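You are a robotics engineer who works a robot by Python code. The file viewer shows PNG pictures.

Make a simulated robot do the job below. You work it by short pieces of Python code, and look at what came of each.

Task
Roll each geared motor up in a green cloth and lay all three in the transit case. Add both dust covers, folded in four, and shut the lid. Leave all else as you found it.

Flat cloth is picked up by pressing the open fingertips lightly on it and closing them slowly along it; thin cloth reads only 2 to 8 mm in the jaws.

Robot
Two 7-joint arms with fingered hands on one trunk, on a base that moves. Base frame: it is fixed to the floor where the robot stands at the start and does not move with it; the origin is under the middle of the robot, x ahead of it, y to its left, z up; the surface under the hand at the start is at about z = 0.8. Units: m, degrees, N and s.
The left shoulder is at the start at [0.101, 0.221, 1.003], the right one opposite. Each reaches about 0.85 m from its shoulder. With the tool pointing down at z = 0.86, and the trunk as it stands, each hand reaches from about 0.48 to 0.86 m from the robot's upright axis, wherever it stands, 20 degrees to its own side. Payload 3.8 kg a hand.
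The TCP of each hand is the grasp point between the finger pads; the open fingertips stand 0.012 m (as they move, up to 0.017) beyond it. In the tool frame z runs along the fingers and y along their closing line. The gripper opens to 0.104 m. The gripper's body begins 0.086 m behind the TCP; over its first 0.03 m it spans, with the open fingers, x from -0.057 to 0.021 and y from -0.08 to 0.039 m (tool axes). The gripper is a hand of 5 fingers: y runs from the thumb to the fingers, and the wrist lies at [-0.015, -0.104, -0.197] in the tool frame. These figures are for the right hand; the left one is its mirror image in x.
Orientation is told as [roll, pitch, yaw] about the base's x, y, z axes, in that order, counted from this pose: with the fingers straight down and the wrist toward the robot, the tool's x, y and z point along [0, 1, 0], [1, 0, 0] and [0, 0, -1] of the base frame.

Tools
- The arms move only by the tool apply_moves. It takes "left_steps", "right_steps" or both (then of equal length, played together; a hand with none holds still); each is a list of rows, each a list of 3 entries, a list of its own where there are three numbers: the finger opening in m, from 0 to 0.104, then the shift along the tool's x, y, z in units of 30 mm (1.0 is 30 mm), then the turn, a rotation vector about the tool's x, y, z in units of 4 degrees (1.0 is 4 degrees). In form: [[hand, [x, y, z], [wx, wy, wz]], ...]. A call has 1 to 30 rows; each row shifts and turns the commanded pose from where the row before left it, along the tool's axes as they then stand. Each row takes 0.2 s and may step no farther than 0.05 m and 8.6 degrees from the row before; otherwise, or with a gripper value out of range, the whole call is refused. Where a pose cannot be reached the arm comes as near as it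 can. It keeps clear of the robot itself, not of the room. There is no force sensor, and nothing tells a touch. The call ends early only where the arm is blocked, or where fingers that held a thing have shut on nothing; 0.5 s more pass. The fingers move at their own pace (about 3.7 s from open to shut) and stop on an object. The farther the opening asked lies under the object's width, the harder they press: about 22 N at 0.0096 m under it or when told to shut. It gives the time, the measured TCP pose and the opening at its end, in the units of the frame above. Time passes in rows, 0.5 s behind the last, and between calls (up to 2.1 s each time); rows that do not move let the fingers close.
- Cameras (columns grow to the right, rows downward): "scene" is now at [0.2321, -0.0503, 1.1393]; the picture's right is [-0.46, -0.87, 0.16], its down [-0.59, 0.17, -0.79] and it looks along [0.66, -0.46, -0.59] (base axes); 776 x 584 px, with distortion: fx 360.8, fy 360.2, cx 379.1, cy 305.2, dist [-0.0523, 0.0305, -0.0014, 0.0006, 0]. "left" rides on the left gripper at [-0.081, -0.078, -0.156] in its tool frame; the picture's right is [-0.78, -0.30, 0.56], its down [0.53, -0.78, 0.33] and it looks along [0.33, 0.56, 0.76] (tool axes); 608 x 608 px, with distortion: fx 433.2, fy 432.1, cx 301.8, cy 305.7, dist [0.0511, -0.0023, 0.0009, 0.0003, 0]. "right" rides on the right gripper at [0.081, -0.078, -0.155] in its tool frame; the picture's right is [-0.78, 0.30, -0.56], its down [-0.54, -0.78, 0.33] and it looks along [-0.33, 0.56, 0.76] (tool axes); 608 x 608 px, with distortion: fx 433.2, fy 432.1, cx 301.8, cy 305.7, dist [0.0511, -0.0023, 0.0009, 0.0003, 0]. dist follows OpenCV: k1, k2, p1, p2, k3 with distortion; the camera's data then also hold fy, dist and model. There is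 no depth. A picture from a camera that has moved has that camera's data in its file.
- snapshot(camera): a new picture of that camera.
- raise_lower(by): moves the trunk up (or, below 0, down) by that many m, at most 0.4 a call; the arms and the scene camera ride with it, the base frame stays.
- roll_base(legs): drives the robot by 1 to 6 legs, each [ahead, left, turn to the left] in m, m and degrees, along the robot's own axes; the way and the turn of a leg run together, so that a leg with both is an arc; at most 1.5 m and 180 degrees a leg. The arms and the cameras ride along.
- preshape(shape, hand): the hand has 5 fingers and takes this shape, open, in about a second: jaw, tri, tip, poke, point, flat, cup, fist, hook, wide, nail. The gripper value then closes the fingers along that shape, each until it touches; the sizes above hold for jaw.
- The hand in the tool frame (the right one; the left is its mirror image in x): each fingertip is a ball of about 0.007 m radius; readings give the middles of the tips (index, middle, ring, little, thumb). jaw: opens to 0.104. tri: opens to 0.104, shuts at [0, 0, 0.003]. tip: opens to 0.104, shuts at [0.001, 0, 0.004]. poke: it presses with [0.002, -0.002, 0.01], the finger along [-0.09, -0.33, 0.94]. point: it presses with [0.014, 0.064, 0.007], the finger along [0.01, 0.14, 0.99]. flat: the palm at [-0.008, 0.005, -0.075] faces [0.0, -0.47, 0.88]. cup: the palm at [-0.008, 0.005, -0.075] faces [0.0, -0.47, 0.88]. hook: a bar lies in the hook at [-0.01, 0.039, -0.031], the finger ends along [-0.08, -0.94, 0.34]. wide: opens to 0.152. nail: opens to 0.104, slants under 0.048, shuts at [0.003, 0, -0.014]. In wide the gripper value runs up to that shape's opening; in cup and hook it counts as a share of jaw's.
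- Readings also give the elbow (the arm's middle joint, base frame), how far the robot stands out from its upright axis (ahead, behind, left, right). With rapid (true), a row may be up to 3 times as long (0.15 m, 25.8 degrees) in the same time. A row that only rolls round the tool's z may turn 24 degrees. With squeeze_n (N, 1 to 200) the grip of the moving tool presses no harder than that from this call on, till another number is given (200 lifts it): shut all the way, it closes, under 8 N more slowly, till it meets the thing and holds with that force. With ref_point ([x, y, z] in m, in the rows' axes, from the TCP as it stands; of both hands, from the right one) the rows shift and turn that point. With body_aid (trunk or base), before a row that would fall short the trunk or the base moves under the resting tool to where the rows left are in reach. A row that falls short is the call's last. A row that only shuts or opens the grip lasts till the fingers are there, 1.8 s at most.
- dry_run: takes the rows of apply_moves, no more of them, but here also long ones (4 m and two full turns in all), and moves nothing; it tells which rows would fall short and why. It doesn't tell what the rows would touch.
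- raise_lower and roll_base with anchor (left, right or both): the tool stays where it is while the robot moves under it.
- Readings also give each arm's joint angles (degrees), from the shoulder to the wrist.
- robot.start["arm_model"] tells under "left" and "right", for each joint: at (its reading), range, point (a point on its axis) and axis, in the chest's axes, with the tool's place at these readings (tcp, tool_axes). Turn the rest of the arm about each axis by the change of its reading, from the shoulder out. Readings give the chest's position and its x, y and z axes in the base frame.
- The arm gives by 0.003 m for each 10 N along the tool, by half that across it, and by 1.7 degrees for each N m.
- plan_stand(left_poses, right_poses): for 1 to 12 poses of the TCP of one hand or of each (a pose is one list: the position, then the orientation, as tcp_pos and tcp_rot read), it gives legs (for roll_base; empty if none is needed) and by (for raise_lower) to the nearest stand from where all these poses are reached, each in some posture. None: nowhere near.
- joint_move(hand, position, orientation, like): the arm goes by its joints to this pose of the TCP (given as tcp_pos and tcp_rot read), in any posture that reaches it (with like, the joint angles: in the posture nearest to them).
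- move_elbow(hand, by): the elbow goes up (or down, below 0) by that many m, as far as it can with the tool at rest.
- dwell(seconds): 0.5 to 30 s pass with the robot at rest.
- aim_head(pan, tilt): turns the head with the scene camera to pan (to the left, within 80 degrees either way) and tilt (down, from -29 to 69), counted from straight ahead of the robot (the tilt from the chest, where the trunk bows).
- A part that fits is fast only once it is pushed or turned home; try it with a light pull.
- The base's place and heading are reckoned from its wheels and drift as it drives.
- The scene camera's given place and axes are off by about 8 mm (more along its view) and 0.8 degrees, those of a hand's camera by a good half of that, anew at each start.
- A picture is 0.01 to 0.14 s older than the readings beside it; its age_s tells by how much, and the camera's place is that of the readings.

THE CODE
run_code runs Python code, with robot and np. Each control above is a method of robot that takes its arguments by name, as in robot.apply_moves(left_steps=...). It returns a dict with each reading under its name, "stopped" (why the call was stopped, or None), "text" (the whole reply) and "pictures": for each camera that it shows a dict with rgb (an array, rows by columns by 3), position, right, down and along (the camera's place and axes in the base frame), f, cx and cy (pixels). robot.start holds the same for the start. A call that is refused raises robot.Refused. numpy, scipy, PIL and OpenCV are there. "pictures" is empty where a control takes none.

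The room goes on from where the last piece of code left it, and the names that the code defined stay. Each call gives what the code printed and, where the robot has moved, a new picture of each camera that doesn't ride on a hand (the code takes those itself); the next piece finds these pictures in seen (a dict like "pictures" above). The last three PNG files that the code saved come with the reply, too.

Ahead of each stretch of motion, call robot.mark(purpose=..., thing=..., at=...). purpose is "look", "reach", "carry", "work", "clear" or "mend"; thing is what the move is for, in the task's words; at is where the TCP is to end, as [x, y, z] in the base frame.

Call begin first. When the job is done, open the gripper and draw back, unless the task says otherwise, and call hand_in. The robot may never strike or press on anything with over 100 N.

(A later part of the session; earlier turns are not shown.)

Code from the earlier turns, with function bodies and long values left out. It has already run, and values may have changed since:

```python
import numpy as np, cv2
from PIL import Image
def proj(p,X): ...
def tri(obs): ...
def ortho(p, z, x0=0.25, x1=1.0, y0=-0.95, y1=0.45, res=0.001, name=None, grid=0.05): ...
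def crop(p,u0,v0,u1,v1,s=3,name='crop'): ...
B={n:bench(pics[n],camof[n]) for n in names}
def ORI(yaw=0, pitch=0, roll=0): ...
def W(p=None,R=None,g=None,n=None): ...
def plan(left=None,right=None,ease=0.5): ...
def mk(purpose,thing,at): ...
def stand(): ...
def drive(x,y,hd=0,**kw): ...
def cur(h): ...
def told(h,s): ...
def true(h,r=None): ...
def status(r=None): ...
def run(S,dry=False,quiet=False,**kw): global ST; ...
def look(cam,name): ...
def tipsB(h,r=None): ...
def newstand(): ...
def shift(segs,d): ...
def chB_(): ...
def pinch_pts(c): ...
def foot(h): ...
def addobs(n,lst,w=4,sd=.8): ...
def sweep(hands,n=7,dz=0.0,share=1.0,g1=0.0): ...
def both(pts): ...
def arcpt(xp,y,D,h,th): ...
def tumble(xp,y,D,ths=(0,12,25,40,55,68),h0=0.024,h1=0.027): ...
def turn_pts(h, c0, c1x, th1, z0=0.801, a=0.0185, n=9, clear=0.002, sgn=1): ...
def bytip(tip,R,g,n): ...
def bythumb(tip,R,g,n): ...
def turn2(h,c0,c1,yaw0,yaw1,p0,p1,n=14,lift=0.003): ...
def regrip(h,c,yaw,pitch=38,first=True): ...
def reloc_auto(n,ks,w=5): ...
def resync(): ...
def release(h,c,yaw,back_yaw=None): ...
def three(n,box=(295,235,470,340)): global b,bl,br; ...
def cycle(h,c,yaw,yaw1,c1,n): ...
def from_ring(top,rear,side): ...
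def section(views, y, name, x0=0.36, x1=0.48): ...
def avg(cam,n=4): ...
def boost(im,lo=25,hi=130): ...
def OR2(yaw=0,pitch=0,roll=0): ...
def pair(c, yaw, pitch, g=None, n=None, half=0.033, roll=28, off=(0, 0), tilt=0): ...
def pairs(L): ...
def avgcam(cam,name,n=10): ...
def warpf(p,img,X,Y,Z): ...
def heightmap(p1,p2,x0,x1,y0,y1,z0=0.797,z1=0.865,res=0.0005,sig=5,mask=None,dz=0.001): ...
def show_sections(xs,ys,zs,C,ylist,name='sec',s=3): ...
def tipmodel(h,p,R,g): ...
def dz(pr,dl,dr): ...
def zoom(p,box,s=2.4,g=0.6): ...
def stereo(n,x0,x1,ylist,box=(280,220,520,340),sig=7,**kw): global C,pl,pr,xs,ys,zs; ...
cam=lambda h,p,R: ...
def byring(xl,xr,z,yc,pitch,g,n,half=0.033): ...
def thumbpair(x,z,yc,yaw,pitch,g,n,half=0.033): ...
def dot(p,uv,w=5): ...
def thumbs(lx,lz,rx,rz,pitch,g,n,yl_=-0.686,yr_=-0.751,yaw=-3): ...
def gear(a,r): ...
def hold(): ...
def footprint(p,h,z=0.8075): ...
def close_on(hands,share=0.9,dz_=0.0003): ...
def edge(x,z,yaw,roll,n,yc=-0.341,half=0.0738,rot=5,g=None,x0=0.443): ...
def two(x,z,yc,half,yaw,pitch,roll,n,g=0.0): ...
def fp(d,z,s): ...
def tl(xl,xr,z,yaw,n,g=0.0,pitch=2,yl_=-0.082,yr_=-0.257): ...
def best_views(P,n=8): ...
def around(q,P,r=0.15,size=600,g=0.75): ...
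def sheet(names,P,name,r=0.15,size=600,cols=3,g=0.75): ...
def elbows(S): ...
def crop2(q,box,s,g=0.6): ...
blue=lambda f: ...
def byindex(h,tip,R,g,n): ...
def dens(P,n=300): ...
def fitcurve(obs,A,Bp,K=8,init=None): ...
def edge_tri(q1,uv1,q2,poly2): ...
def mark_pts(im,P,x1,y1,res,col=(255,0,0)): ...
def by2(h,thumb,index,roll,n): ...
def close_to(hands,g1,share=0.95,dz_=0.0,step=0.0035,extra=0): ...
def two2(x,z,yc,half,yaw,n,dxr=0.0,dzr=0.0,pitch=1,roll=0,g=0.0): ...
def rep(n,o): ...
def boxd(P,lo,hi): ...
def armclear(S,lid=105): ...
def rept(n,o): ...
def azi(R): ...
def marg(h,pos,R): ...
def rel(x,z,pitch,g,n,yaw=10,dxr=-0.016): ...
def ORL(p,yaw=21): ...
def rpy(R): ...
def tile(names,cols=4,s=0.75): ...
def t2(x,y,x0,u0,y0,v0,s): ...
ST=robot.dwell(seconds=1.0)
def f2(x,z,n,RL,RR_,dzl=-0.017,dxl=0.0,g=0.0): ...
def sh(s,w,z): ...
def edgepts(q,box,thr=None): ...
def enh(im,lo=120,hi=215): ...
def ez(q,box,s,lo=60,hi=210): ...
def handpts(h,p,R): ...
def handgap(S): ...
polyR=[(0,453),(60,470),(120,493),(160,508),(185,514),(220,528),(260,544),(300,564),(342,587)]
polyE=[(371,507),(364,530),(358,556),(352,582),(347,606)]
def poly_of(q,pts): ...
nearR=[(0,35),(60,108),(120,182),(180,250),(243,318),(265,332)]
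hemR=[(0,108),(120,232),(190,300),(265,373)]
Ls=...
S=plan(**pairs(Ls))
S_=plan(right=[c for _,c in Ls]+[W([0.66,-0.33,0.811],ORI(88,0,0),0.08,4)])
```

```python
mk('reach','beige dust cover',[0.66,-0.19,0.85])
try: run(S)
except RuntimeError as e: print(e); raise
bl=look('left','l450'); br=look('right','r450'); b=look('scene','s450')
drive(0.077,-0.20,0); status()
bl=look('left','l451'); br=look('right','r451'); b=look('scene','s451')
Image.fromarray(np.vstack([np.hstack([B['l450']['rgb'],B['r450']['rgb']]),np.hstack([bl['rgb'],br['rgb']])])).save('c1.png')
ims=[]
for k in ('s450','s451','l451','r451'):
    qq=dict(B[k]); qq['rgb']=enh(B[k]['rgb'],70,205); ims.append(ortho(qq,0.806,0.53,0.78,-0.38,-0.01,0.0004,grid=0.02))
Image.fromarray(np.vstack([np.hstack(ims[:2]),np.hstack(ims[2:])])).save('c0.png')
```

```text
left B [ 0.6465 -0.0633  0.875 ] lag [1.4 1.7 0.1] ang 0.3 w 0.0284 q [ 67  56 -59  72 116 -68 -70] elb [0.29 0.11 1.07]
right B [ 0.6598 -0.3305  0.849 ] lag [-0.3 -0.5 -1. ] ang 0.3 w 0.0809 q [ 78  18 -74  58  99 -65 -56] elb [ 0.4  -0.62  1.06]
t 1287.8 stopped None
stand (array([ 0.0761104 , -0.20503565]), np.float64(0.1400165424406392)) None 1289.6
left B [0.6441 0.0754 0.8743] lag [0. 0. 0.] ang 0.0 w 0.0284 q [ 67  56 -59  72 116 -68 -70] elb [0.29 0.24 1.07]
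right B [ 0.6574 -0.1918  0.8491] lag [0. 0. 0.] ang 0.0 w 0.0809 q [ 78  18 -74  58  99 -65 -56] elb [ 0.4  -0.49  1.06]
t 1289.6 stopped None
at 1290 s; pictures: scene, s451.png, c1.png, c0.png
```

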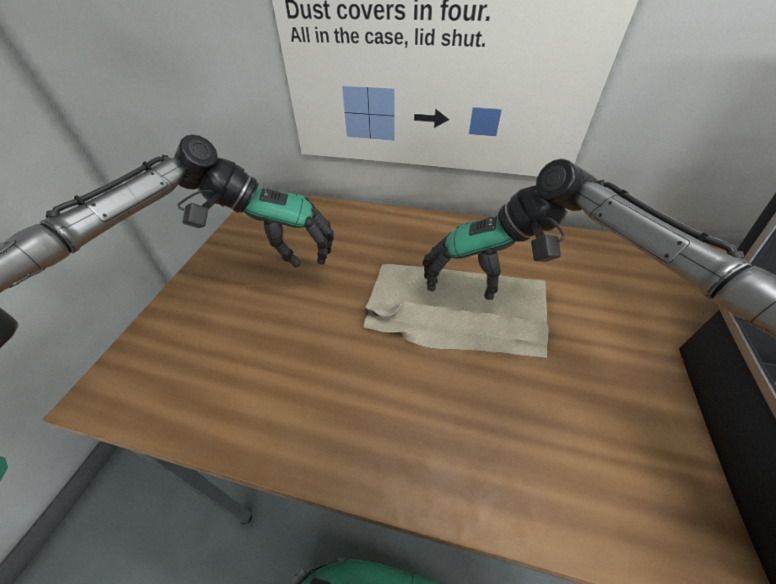

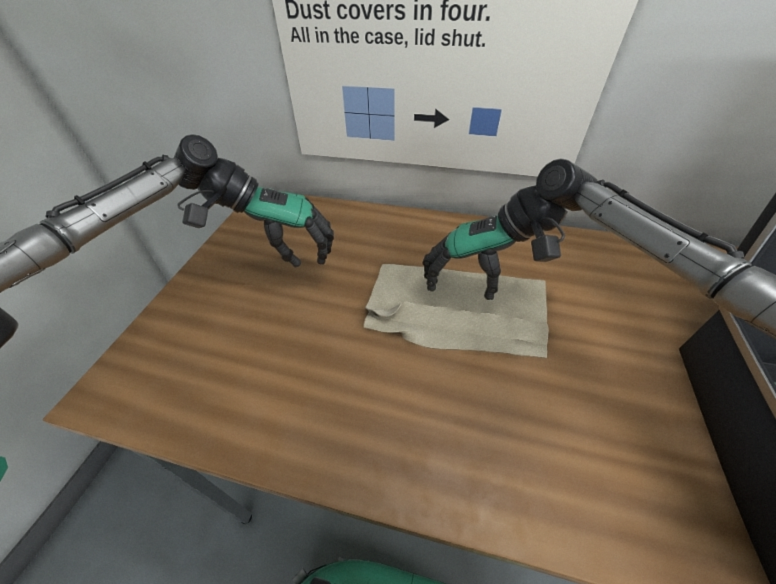

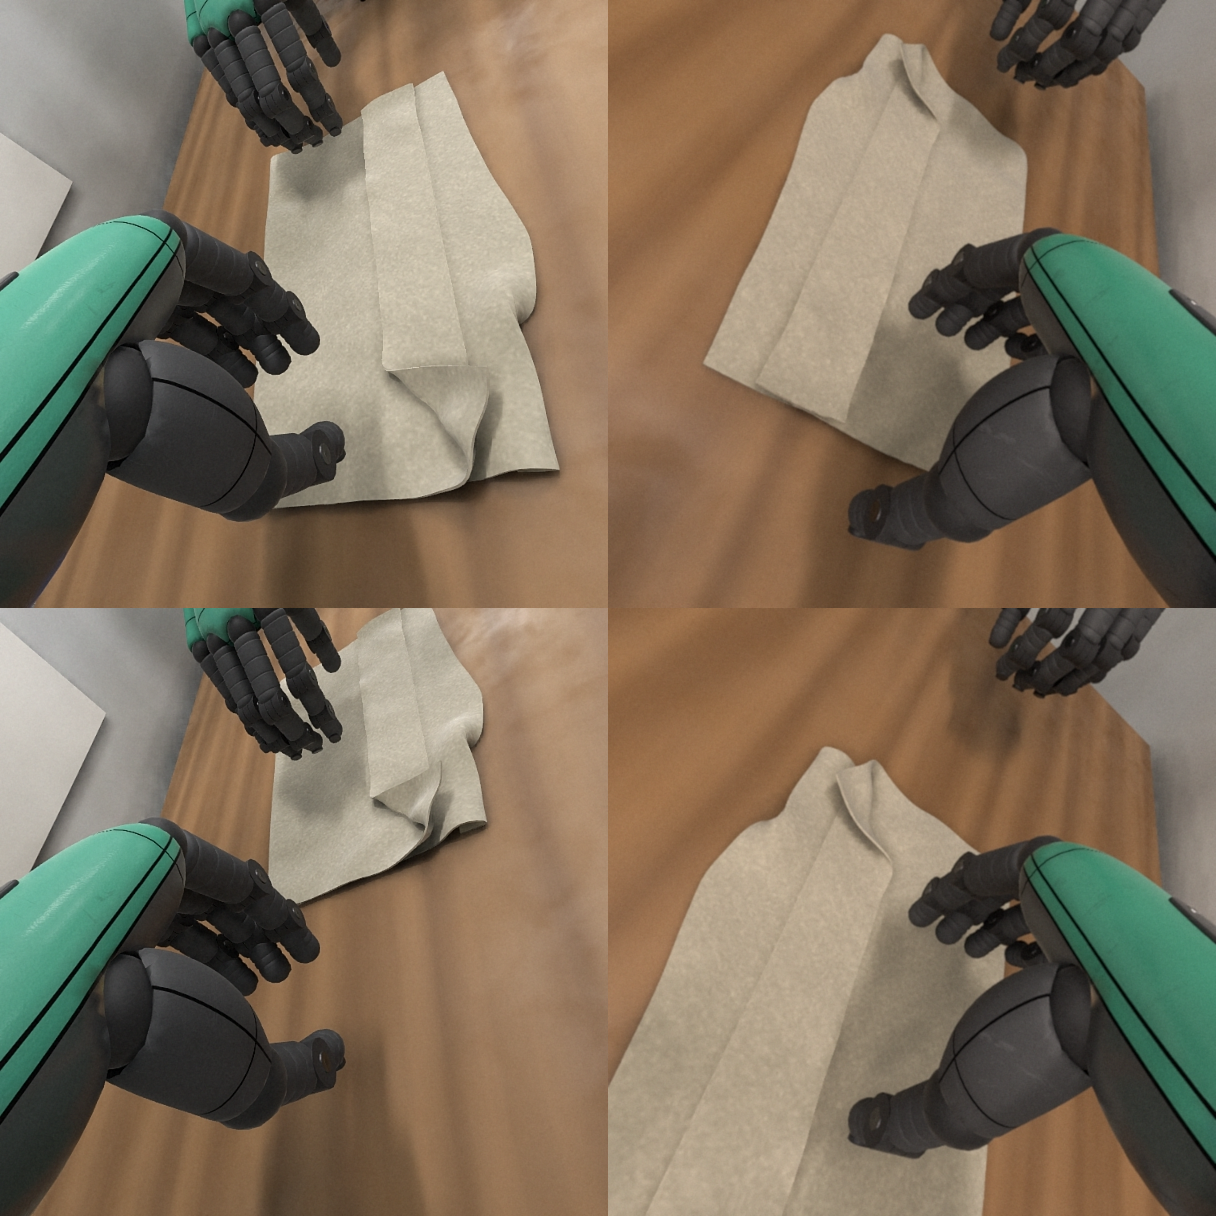

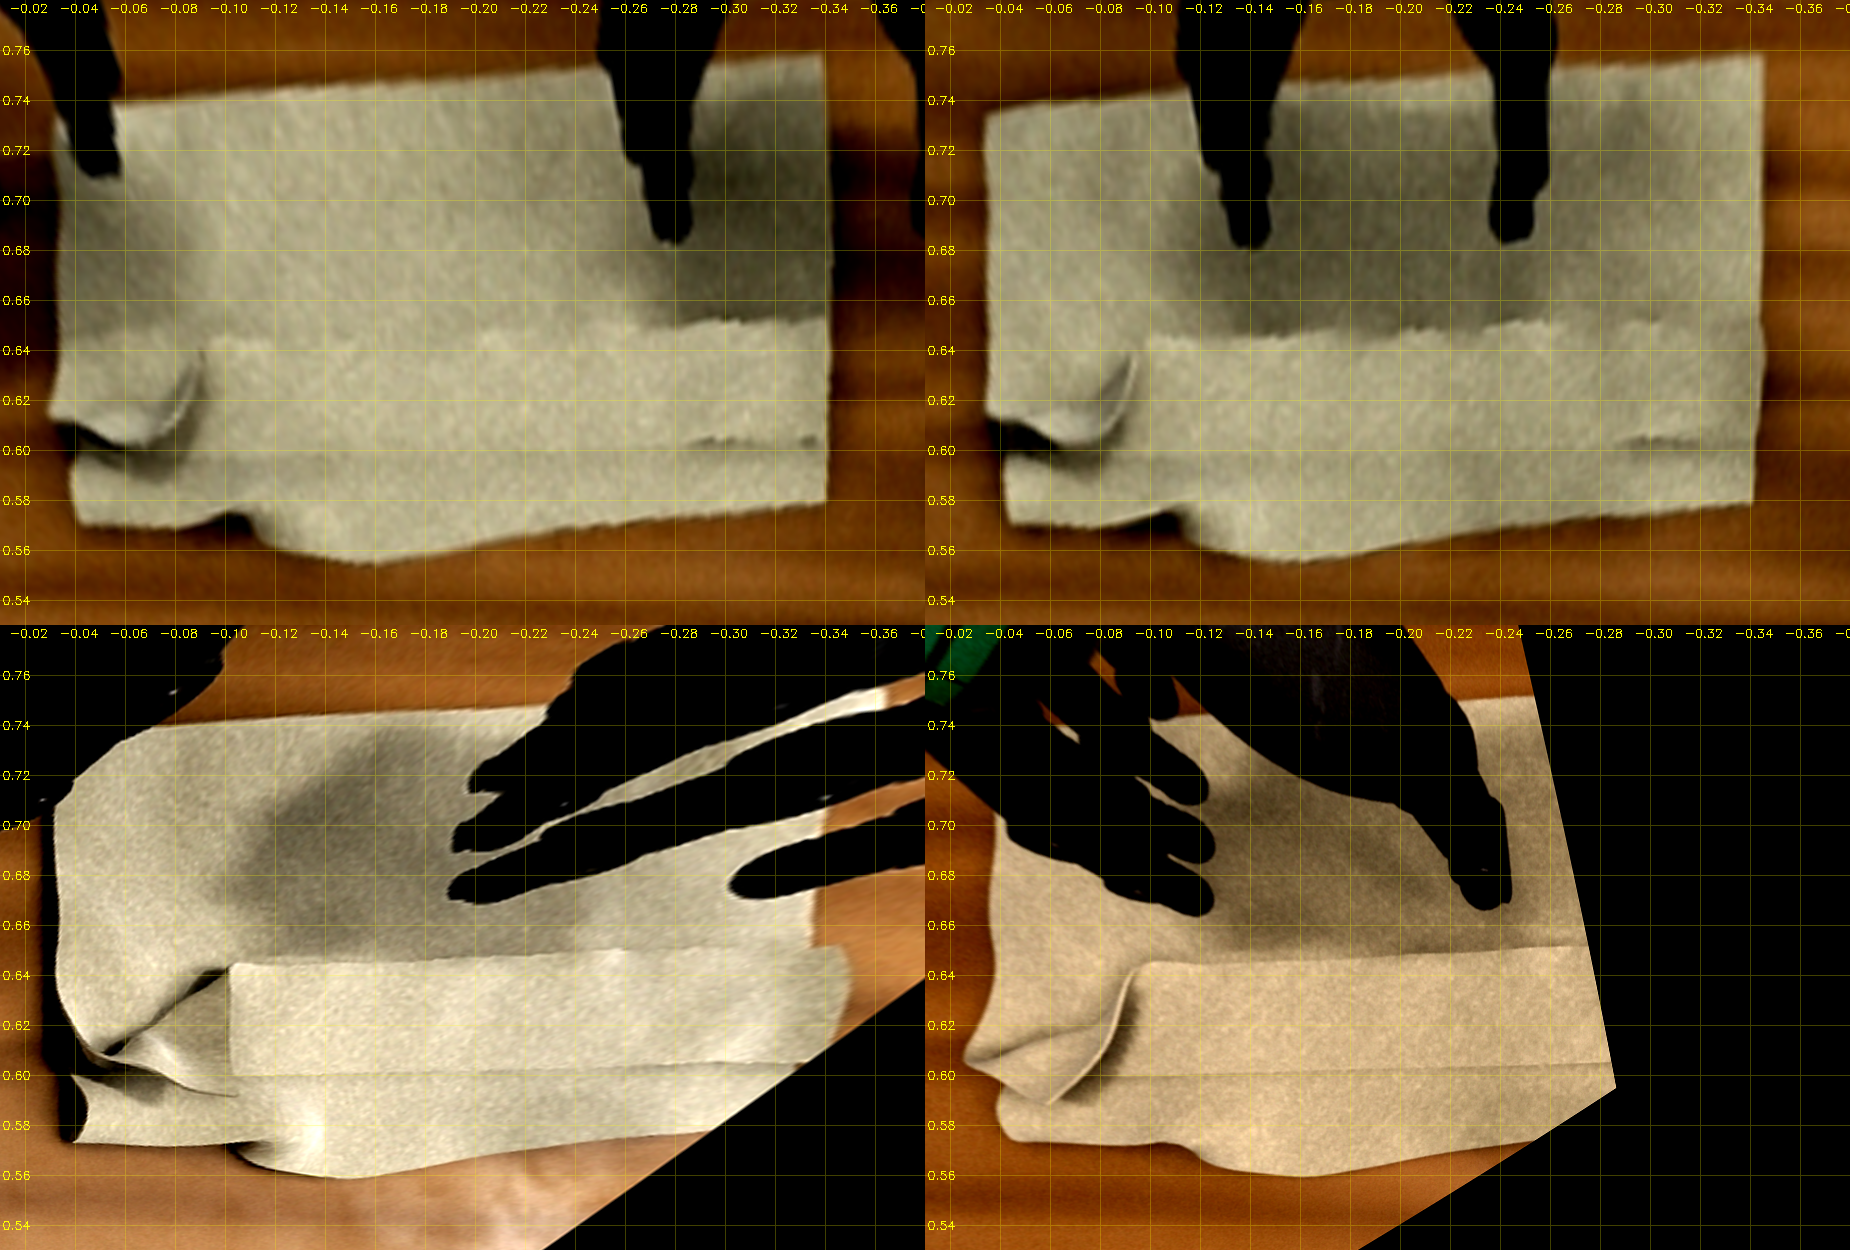

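```python
Image.fromarray(np.hstack([ez(B['l450'],(360,320,570,520),4,50,215),ez(B['l451'],(350,110,500,260),16/3,50,215)[:800]])).save('c0.png')
Image.fromarray(np.hstack([ez(B['r451'],(180,120,330,290),5,80,210),ez(B['r450'],(80,300,300,470),5,60,210)])).save('c1.png')
print(tri([(B['l450'],np.array([488,367.])),(B['r450'],np.array([297,52.]))]))
print(tri([(B['l450'],np.array([385,370.])),(B['r450'],np.array([333,122.]))]))
```

```text
(array([ 0.5895, -0.0785,  0.8246]), [array([-7.8,  1.3]), array([-3.9, -2.2])])
(array([ 0.6419, -0.0947,  0.8113]), [array([-1.4,  0.1]), array([-0.9, -0.3])])
at 1290 s; pictures: c0.png, c1.png
```

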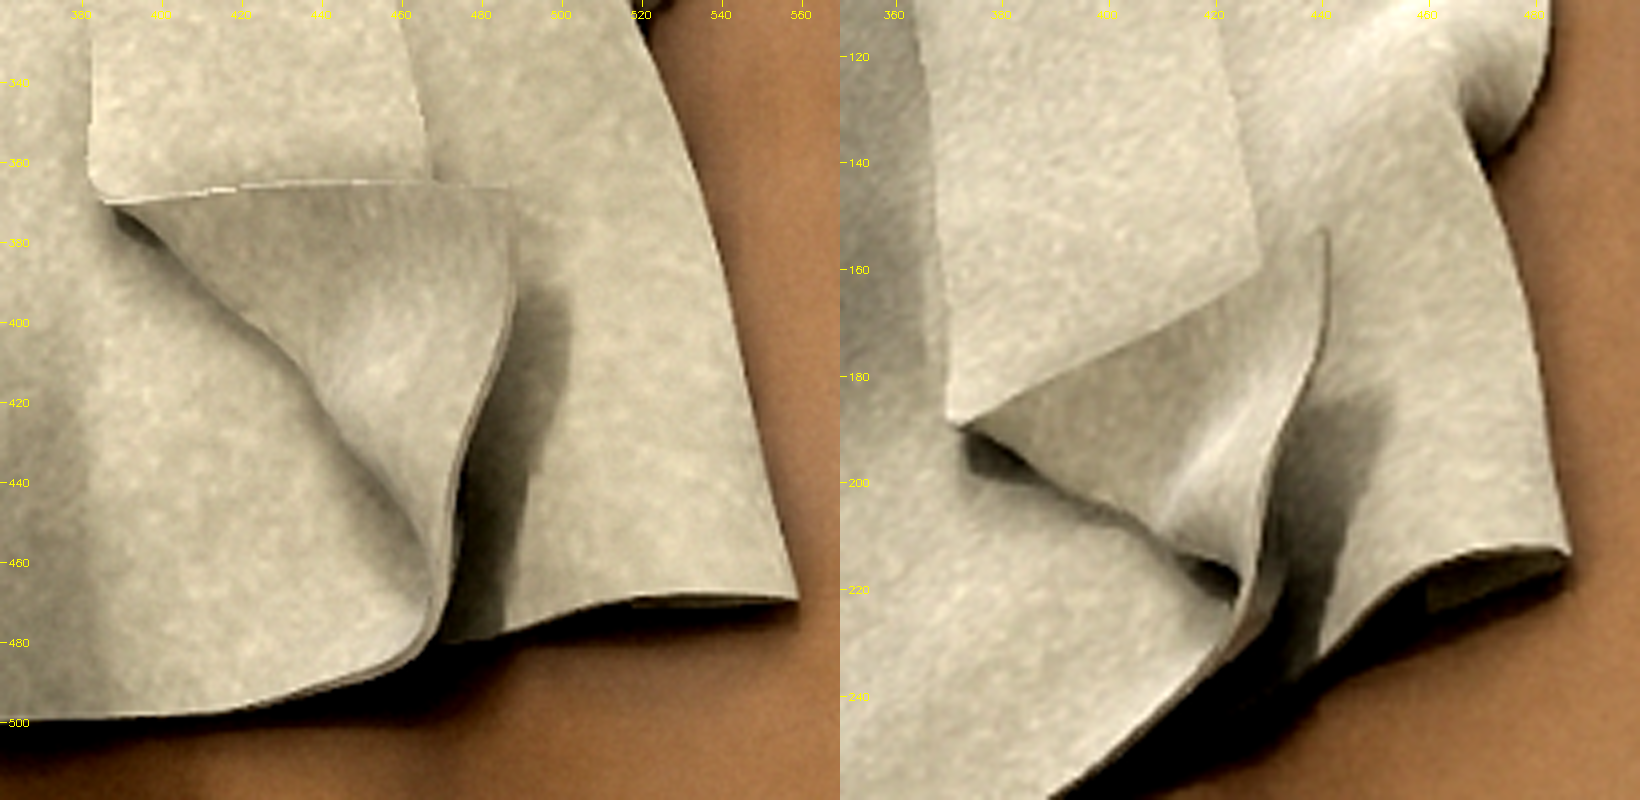

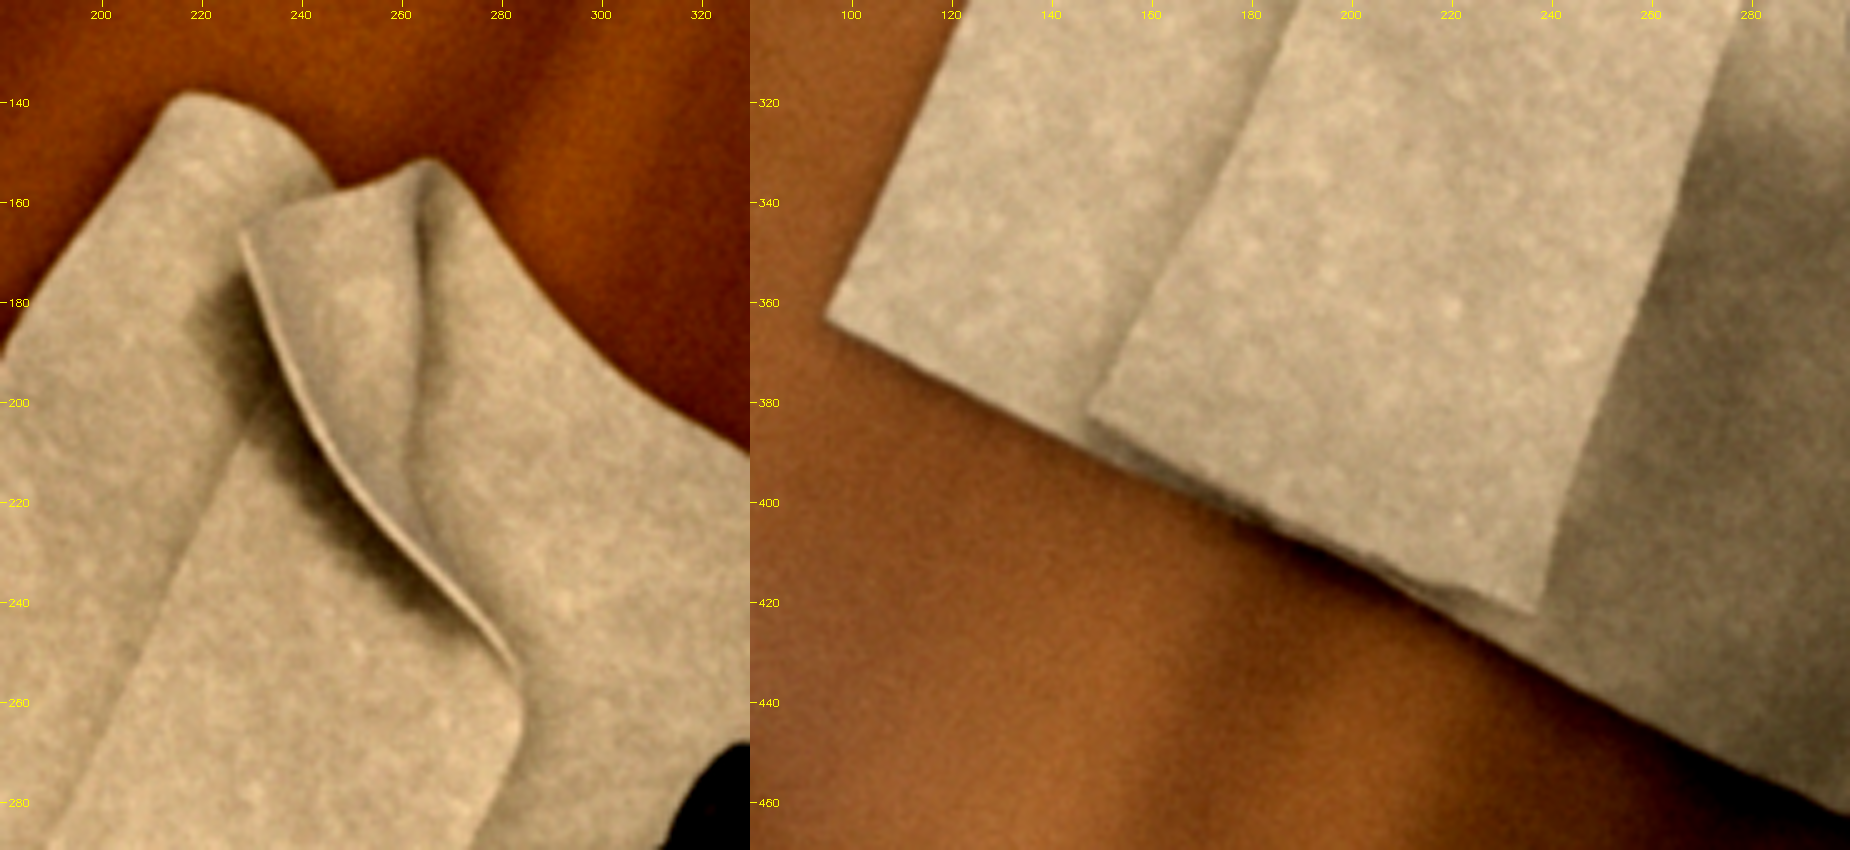

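```python
print('K1',tri([(B['l451'],np.array([440.5,152.])),(B['r451'],np.array([228,166.]))]))
pE2=[(228,166),(235,185),(244,205),(256,222),(270,237),(283,254)]; pE1=[(228,166),(240,159),(255,155),(266,151),(280,168),(300,193)]
for uv in [(428,160),(415,167),(400,175),(385,183),(372,190)]: print('E2',edge_tri(B['l451'],np.array(uv,float),B['r451'],pE2))
for uv in [(441,168),(434,186),(428,205),(424,222),(418,235)]: print('E1',edge_tri(B['l451'],np.array(uv,float),B['r451'],pE1))
print('tuck',edge_tri(B['l451'],np.array([470,212.]),B['r451'],[(205,160),(214,140),(225,139),(238,146),(247,157)]),edge_tri(B['l451'],np.array([485,213.]),B['r451'],[(205,160),(214,140),(225,139),(238,146),(247,157)]))
print('K1 450',edge_tri(B['l450'],np.array([488,367.]),B['r450'],[(293,43),(297,55),(304,75),(315,97),(333,122)]))
```

```text
K1 (array([ 0.5867, -0.0801,  0.8265]), [array([-0.2,  0.1]), array([-0.2, -0.1])])
E2 (array([ 0.5958, -0.0845,  0.8216]), np.float64(0.2))
E2 (array([ 0.6059, -0.089 ,  0.8174]), np.float64(0.2))
E2 (array([ 0.6177, -0.0921,  0.8143]), np.float64(0.0))
E2 (array([ 0.6297, -0.0939,  0.8123]), np.float64(0.0))
E2 (array([ 0.6411, -0.0966,  0.8095]), np.float64(0.2))
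E1 (array([ 0.5887, -0.0706,  0.8232]), np.float64(0.0))
E1 (array([ 0.5945, -0.0598,  0.8223]), np.float64(0.0))
E1 (array([ 0.5999, -0.0484,  0.821 ]), np.float64(0.2))
E1 (array([ 0.6045, -0.0394,  0.8184]), np.float64(0.0))
E1 (array([ 0.6103, -0.0352,  0.8144]), np.float64(0.0))
tuck (array([ 0.5808, -0.0422,  0.8087]), np.float64(0.0)) (array([ 0.5743, -0.0425,  0.8028]), np.float64(0.0))
K1 450 (array([ 0.5863, -0.0771,  0.8274]), np.float64(3.3))
at 1290 s; pictures: none, as the robot has not moved
```

```python
RK=ORI(-22,-2,0); RPL=ORI(86,-12,0)
Lk=[(W([0.615,-0.01,0.872],ORI(-48,4,0),0.032,5),byindex('right',[0.665,-0.16,0.843],ORI(87,-6,0),0.09,5)),
    (byindex('left',[0.614,-0.077,0.838],RK,0.032,5),byindex('right',[0.67,-0.18,0.84],RPL,0.10,5)),
    (byindex('left',[0.615,-0.081,0.815],RK,0.028,4),byindex('right',[0.67,-0.18,0.84],RPL,0.10,4))]
for a,c in Lk: print(tipmodel('left',a['p'],a['R'],a['g'])[[0,1,4]].round(3).tolist(),tipmodel('right',c['p'],c['R'],c['g'])[[0,4]].round(3).tolist())
S=plan(**pairs(Lk)); ok=run(S,dry=True); armclear(S); elbows(S); handgap(S)
if ok:
    mk('mend','beige dust cover',Lk[-1][0]['p'])
    try: run(S)
    except RuntimeError as e: print(e)
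    bl=look('left','l452'); br=look('right','r452'); b=look('scene','s452'); print(tipsB('left').round(4))
    Image.fromarray(np.hstack([ez(bl,(200,280,400,480),4,30,215),ez(br,(120,60,320,260),4,30,215)])).save('c0.png')
```

```text
[[0.626, -0.031, 0.87], [0.639, -0.02, 0.87], [0.599, 0.007, 0.867]] [[0.665, -0.16, 0.843], [0.666, -0.264, 0.855]]
[[0.614, -0.077, 0.838], [0.62, -0.061, 0.838], [0.573, -0.054, 0.841]] [[0.67, -0.18, 0.84], [0.668, -0.292, 0.865]]
[[0.615, -0.081, 0.815], [0.621, -0.065, 0.815], [0.578, -0.059, 0.817]] [[0.67, -0.18, 0.84], [0.668, -0.292, 0.865]]
14 rows: every row is in reach
left axis to case (np.float64(0.542), 13, 23) lid (np.float64(0.557), 13, 23) table (np.float64(0.22), 13, 23)
right axis to case (np.float64(0.175), 0, 11) lid (np.float64(0.219), 7, 19) table (np.float64(0.249), 0, 23)
left elbow zmin 1.05 end [0.3  0.23 1.05] margin 34.0 j 3 qend [ 66.  52. -75. 108.  48. -57.  39.]
right elbow zmin 1.07 end [ 0.41 -0.47  1.09] margin 39.0 j 1 qend [ 83.  16. -78.  54.  94. -72. -52.]
hand gap (np.float64(0.103), (np.int64(1), np.int64(1)))
left B [ 0.5979 -0.0694  0.8202] lag [-0.1 -1.8  0.5] ang 0.2 w 0.0274 q [ 66  52 -74 108  48 -58  38] elb [0.3  0.23 1.05]
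right B [ 0.6719 -0.2365  0.8558] lag [-0.3 -1.3  0. ] ang 0.2 w 0.098 q [ 83  16 -78  54  94 -72 -53] elb [ 0.4  -0.48  1.09]
t 1292.7 stopped None
[[ 0.6151 -0.0823  0.8156]
 [ 0.6209 -0.0662  0.8155]
 [ 0.6277 -0.0521  0.8197]
 [ 0.636  -0.0399  0.8317]
 [ 0.5769 -0.0603  0.8179]]
at 1293 s; pictures: scene, r452.png, s452.png, c0.png
```

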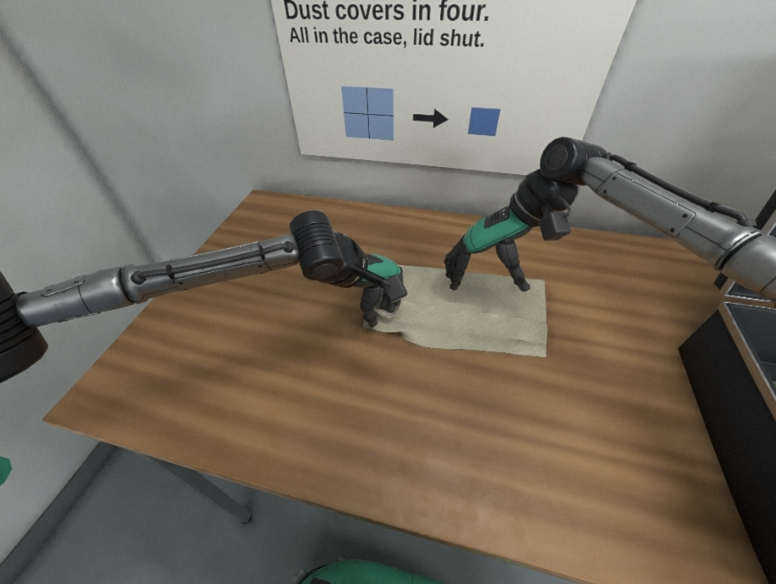

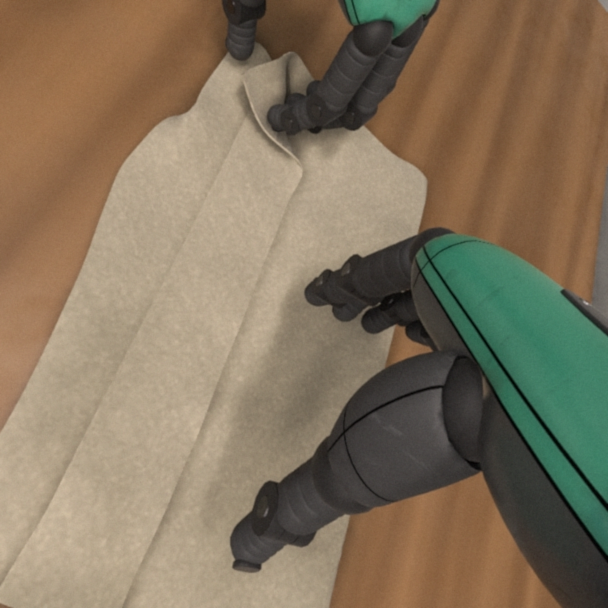

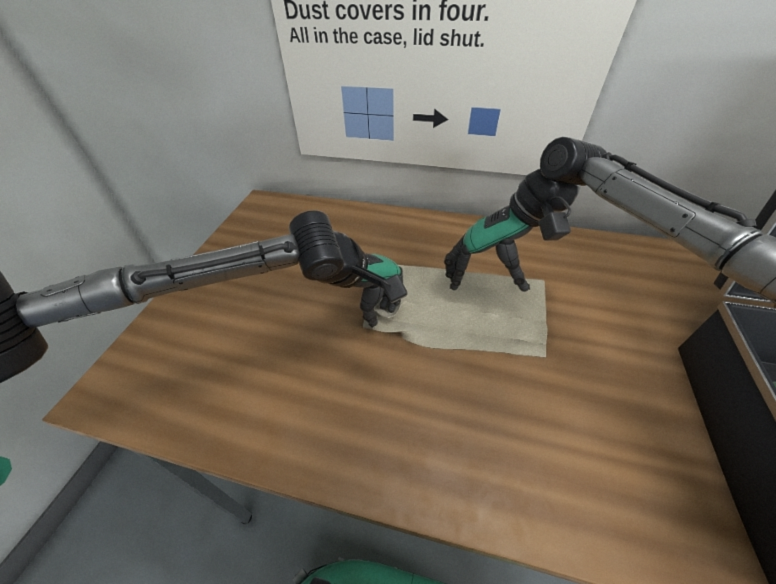

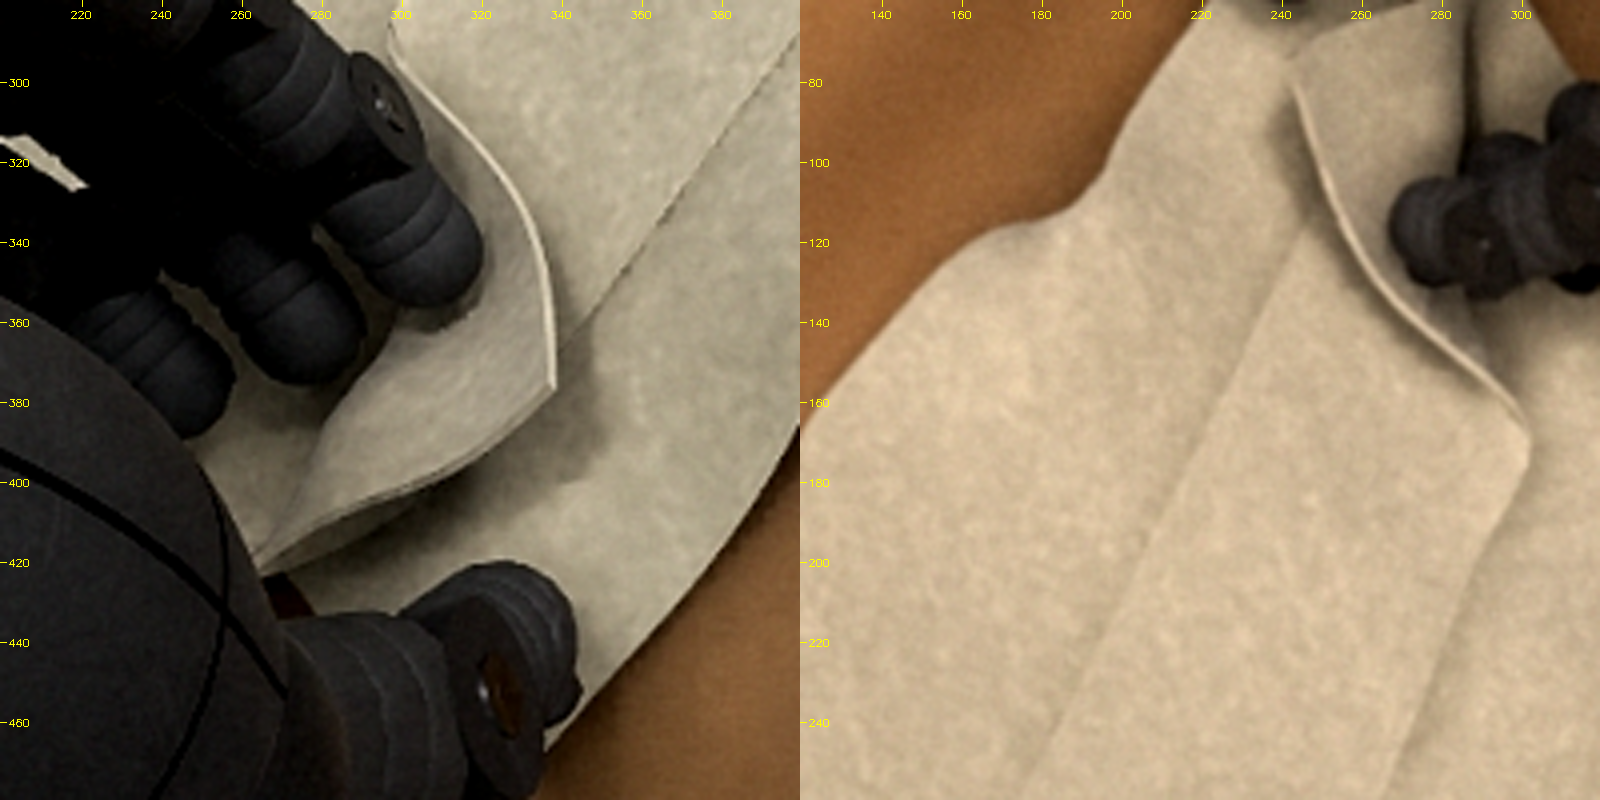

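```python
print('K1',tri([(B['l452'],np.array([338,376.])),(B['r452'],np.array([243,77.]))]))
pE1=[(243,77),(250,68),(262,63),(275,59),(290,52)]
for uv in [(328,387),(315,397),(300,403),(280,412)]: print('E1',edge_tri(B['l452'],np.array(uv,float),B['r452'],pE1))
print([proj(B['r452'],X).round() for X in tipsB('left')[[0,4]]])
```

```text
K1 (array([ 0.5878, -0.0837,  0.8232]), [array([0.5, 0.1]), array([ 0.3, -0.1])])
E1 (array([ 0.5881, -0.0779,  0.8239]), np.float64(0.1))
E1 (array([ 0.5904, -0.0711,  0.8231]), np.float64(0.0))
E1 (array([ 0.594 , -0.0649,  0.8233]), np.float64(0.0))
E1 (array([ 0.599, -0.056,  0.823]), np.float64(0.2))
[array([279., 115.]), array([239.,  42.])]
at 1293 s; pictures: none, as the robot has not moved
```

```python
p,R=cur('left'); g0=0.028
d=R[:,1].copy(); d[2]=0; d/=np.linalg.norm(d)
seq=[]; n=6
for i in range(1,n+1):
    g=g0+(0.006-g0)*i/n
    seq.append((p+d*(0.35)*(g0-g)/2+np.array([0,0.0,-0.0018])*min(1,i/2),R,g))
seq+=[(seq[-1][0],R,g) for g in (0.002,0.0,0.0)]
mk('mend','beige dust cover',seq[-1][0])
try: run({'left':seq})
except RuntimeError as e: print(e)
bl=look('left','l453'); br=look('right','r453'); b=look('scene','s453'); print(tipsB('left').round(4))
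Image.fromarray(np.hstack([ez(bl,(200,280,400,480),4,30,215),ez(br,(160,20,360,220),4,30,215)])).save('c0.png')
```

```text
left B [ 0.6013 -0.071   0.8189] lag [-0.3 -1.9  1. ] ang 0.1 w 0.0043 q [ 66  52 -74 107  48 -58  38] elb [0.3  0.23 1.05]
right B [ 0.6718 -0.2366  0.8559] lag [-0.4 -1.4  0.1] ang 0.2 w 0.098 q [ 83  16 -78  54  94 -72 -53] elb [ 0.4  -0.48  1.09]
t 1295.3 stopped None
[[ 0.6069 -0.0795  0.8155]
 [ 0.6134 -0.0636  0.8155]
 [ 0.6167 -0.0467  0.818 ]
 [ 0.6245 -0.0338  0.8305]
 [ 0.6017 -0.0698  0.8207]]
at 1295 s; pictures: scene, r453.png, s453.png, c0.png
```

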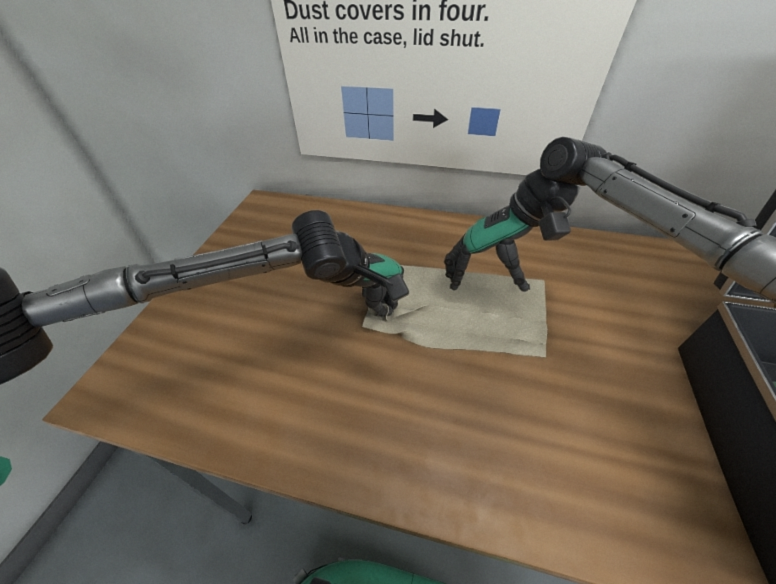

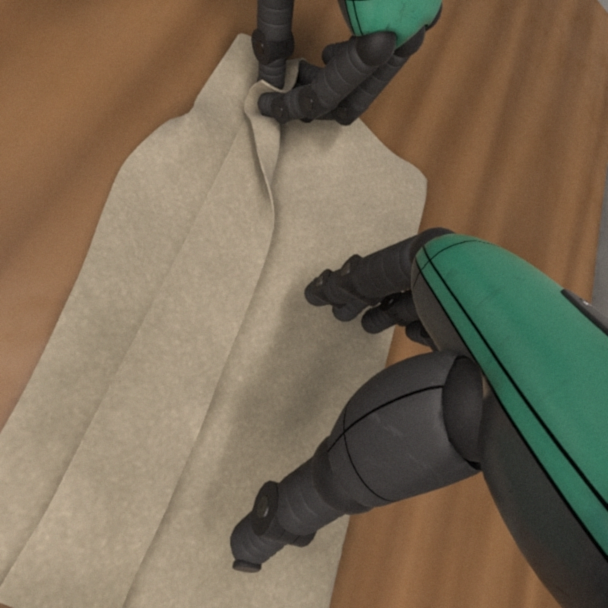

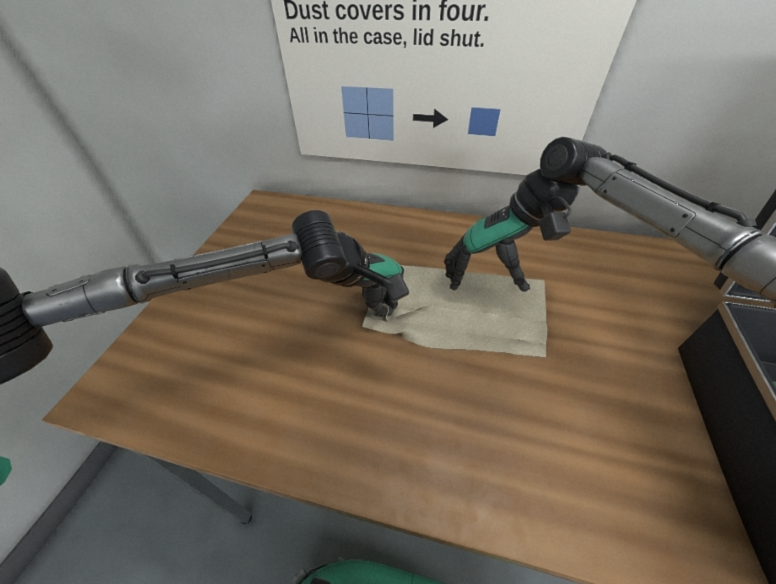

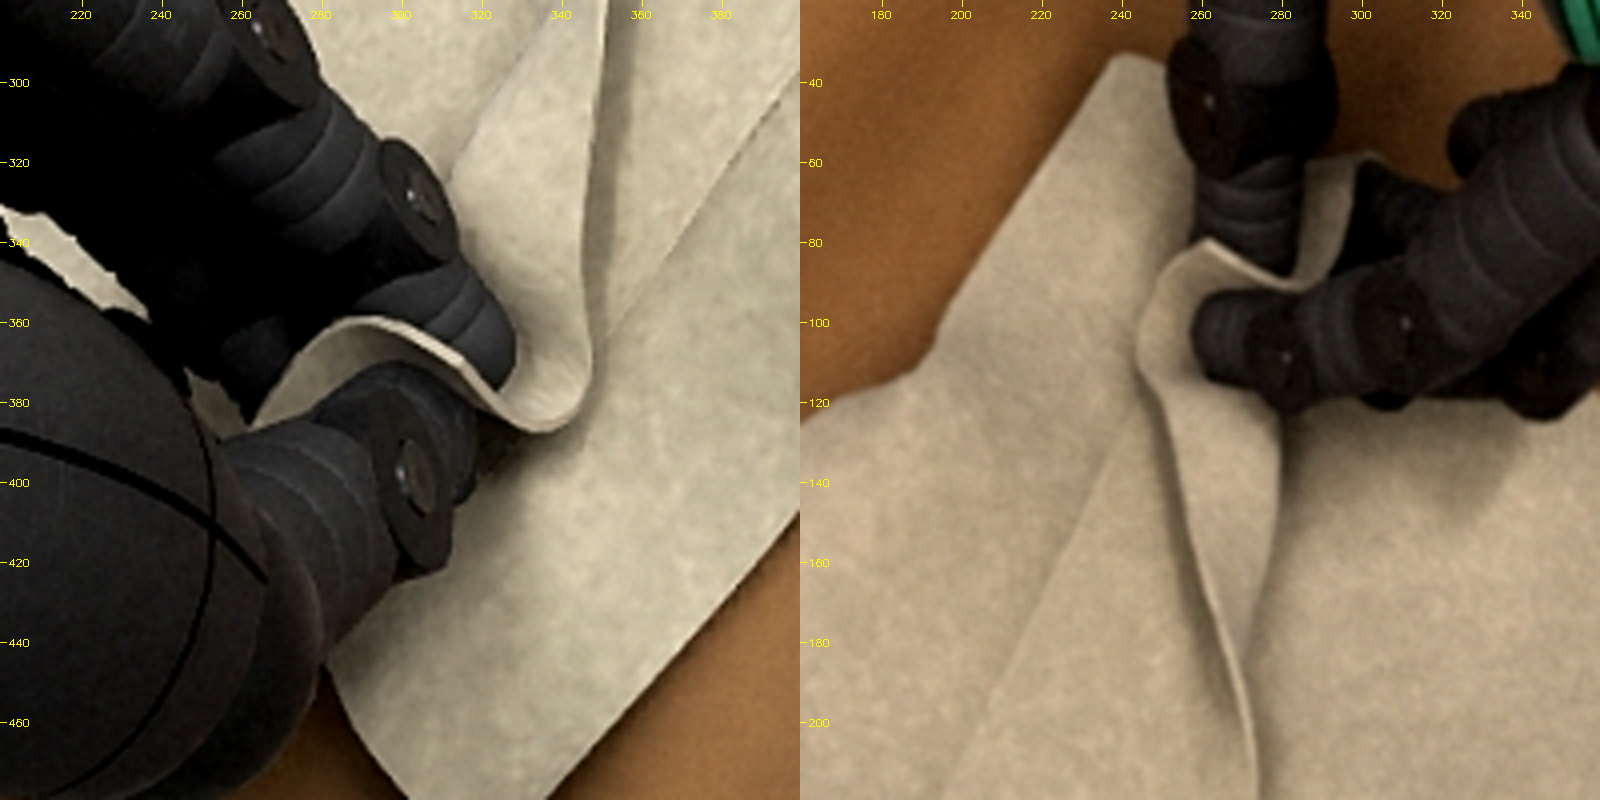

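```python
S=plan(left=[W([0.597,-0.068,0.834],ORI(-32,2,-2),0.0,3),W([0.58,-0.060,0.852],ORI(-55,10,-5),0.0,6)])
mk('mend','beige dust cover',S['left'][-1][0])
try: run(S)
except RuntimeError as e: print(e)
bl=look('left','l454'); br=look('right','r454'); b=look('scene','s454')
Image.fromarray(np.hstack([bl['rgb'],br['rgb']])).resize((1824,912)).save('c1.png'); crop(b,340,240,570,380,5,'c0');
```

```text
left B [ 0.58   -0.0622  0.853 ] lag [-0.1 -2.3  1.1] ang 0.1 w 0.0003 q [ 65  62 -71 105  94 -40 -23] elb [0.26 0.26 1.07]
right B [ 0.6719 -0.2366  0.8557] lag [-0.3 -1.4 -0.1] ang 0.2 w 0.098 q [ 83  16 -78  54  94 -72 -53] elb [ 0.4  -0.48  1.09]
t 1297.5 stopped None
at 1298 s; pictures: scene, s454.png, c1.png, c0.png
```

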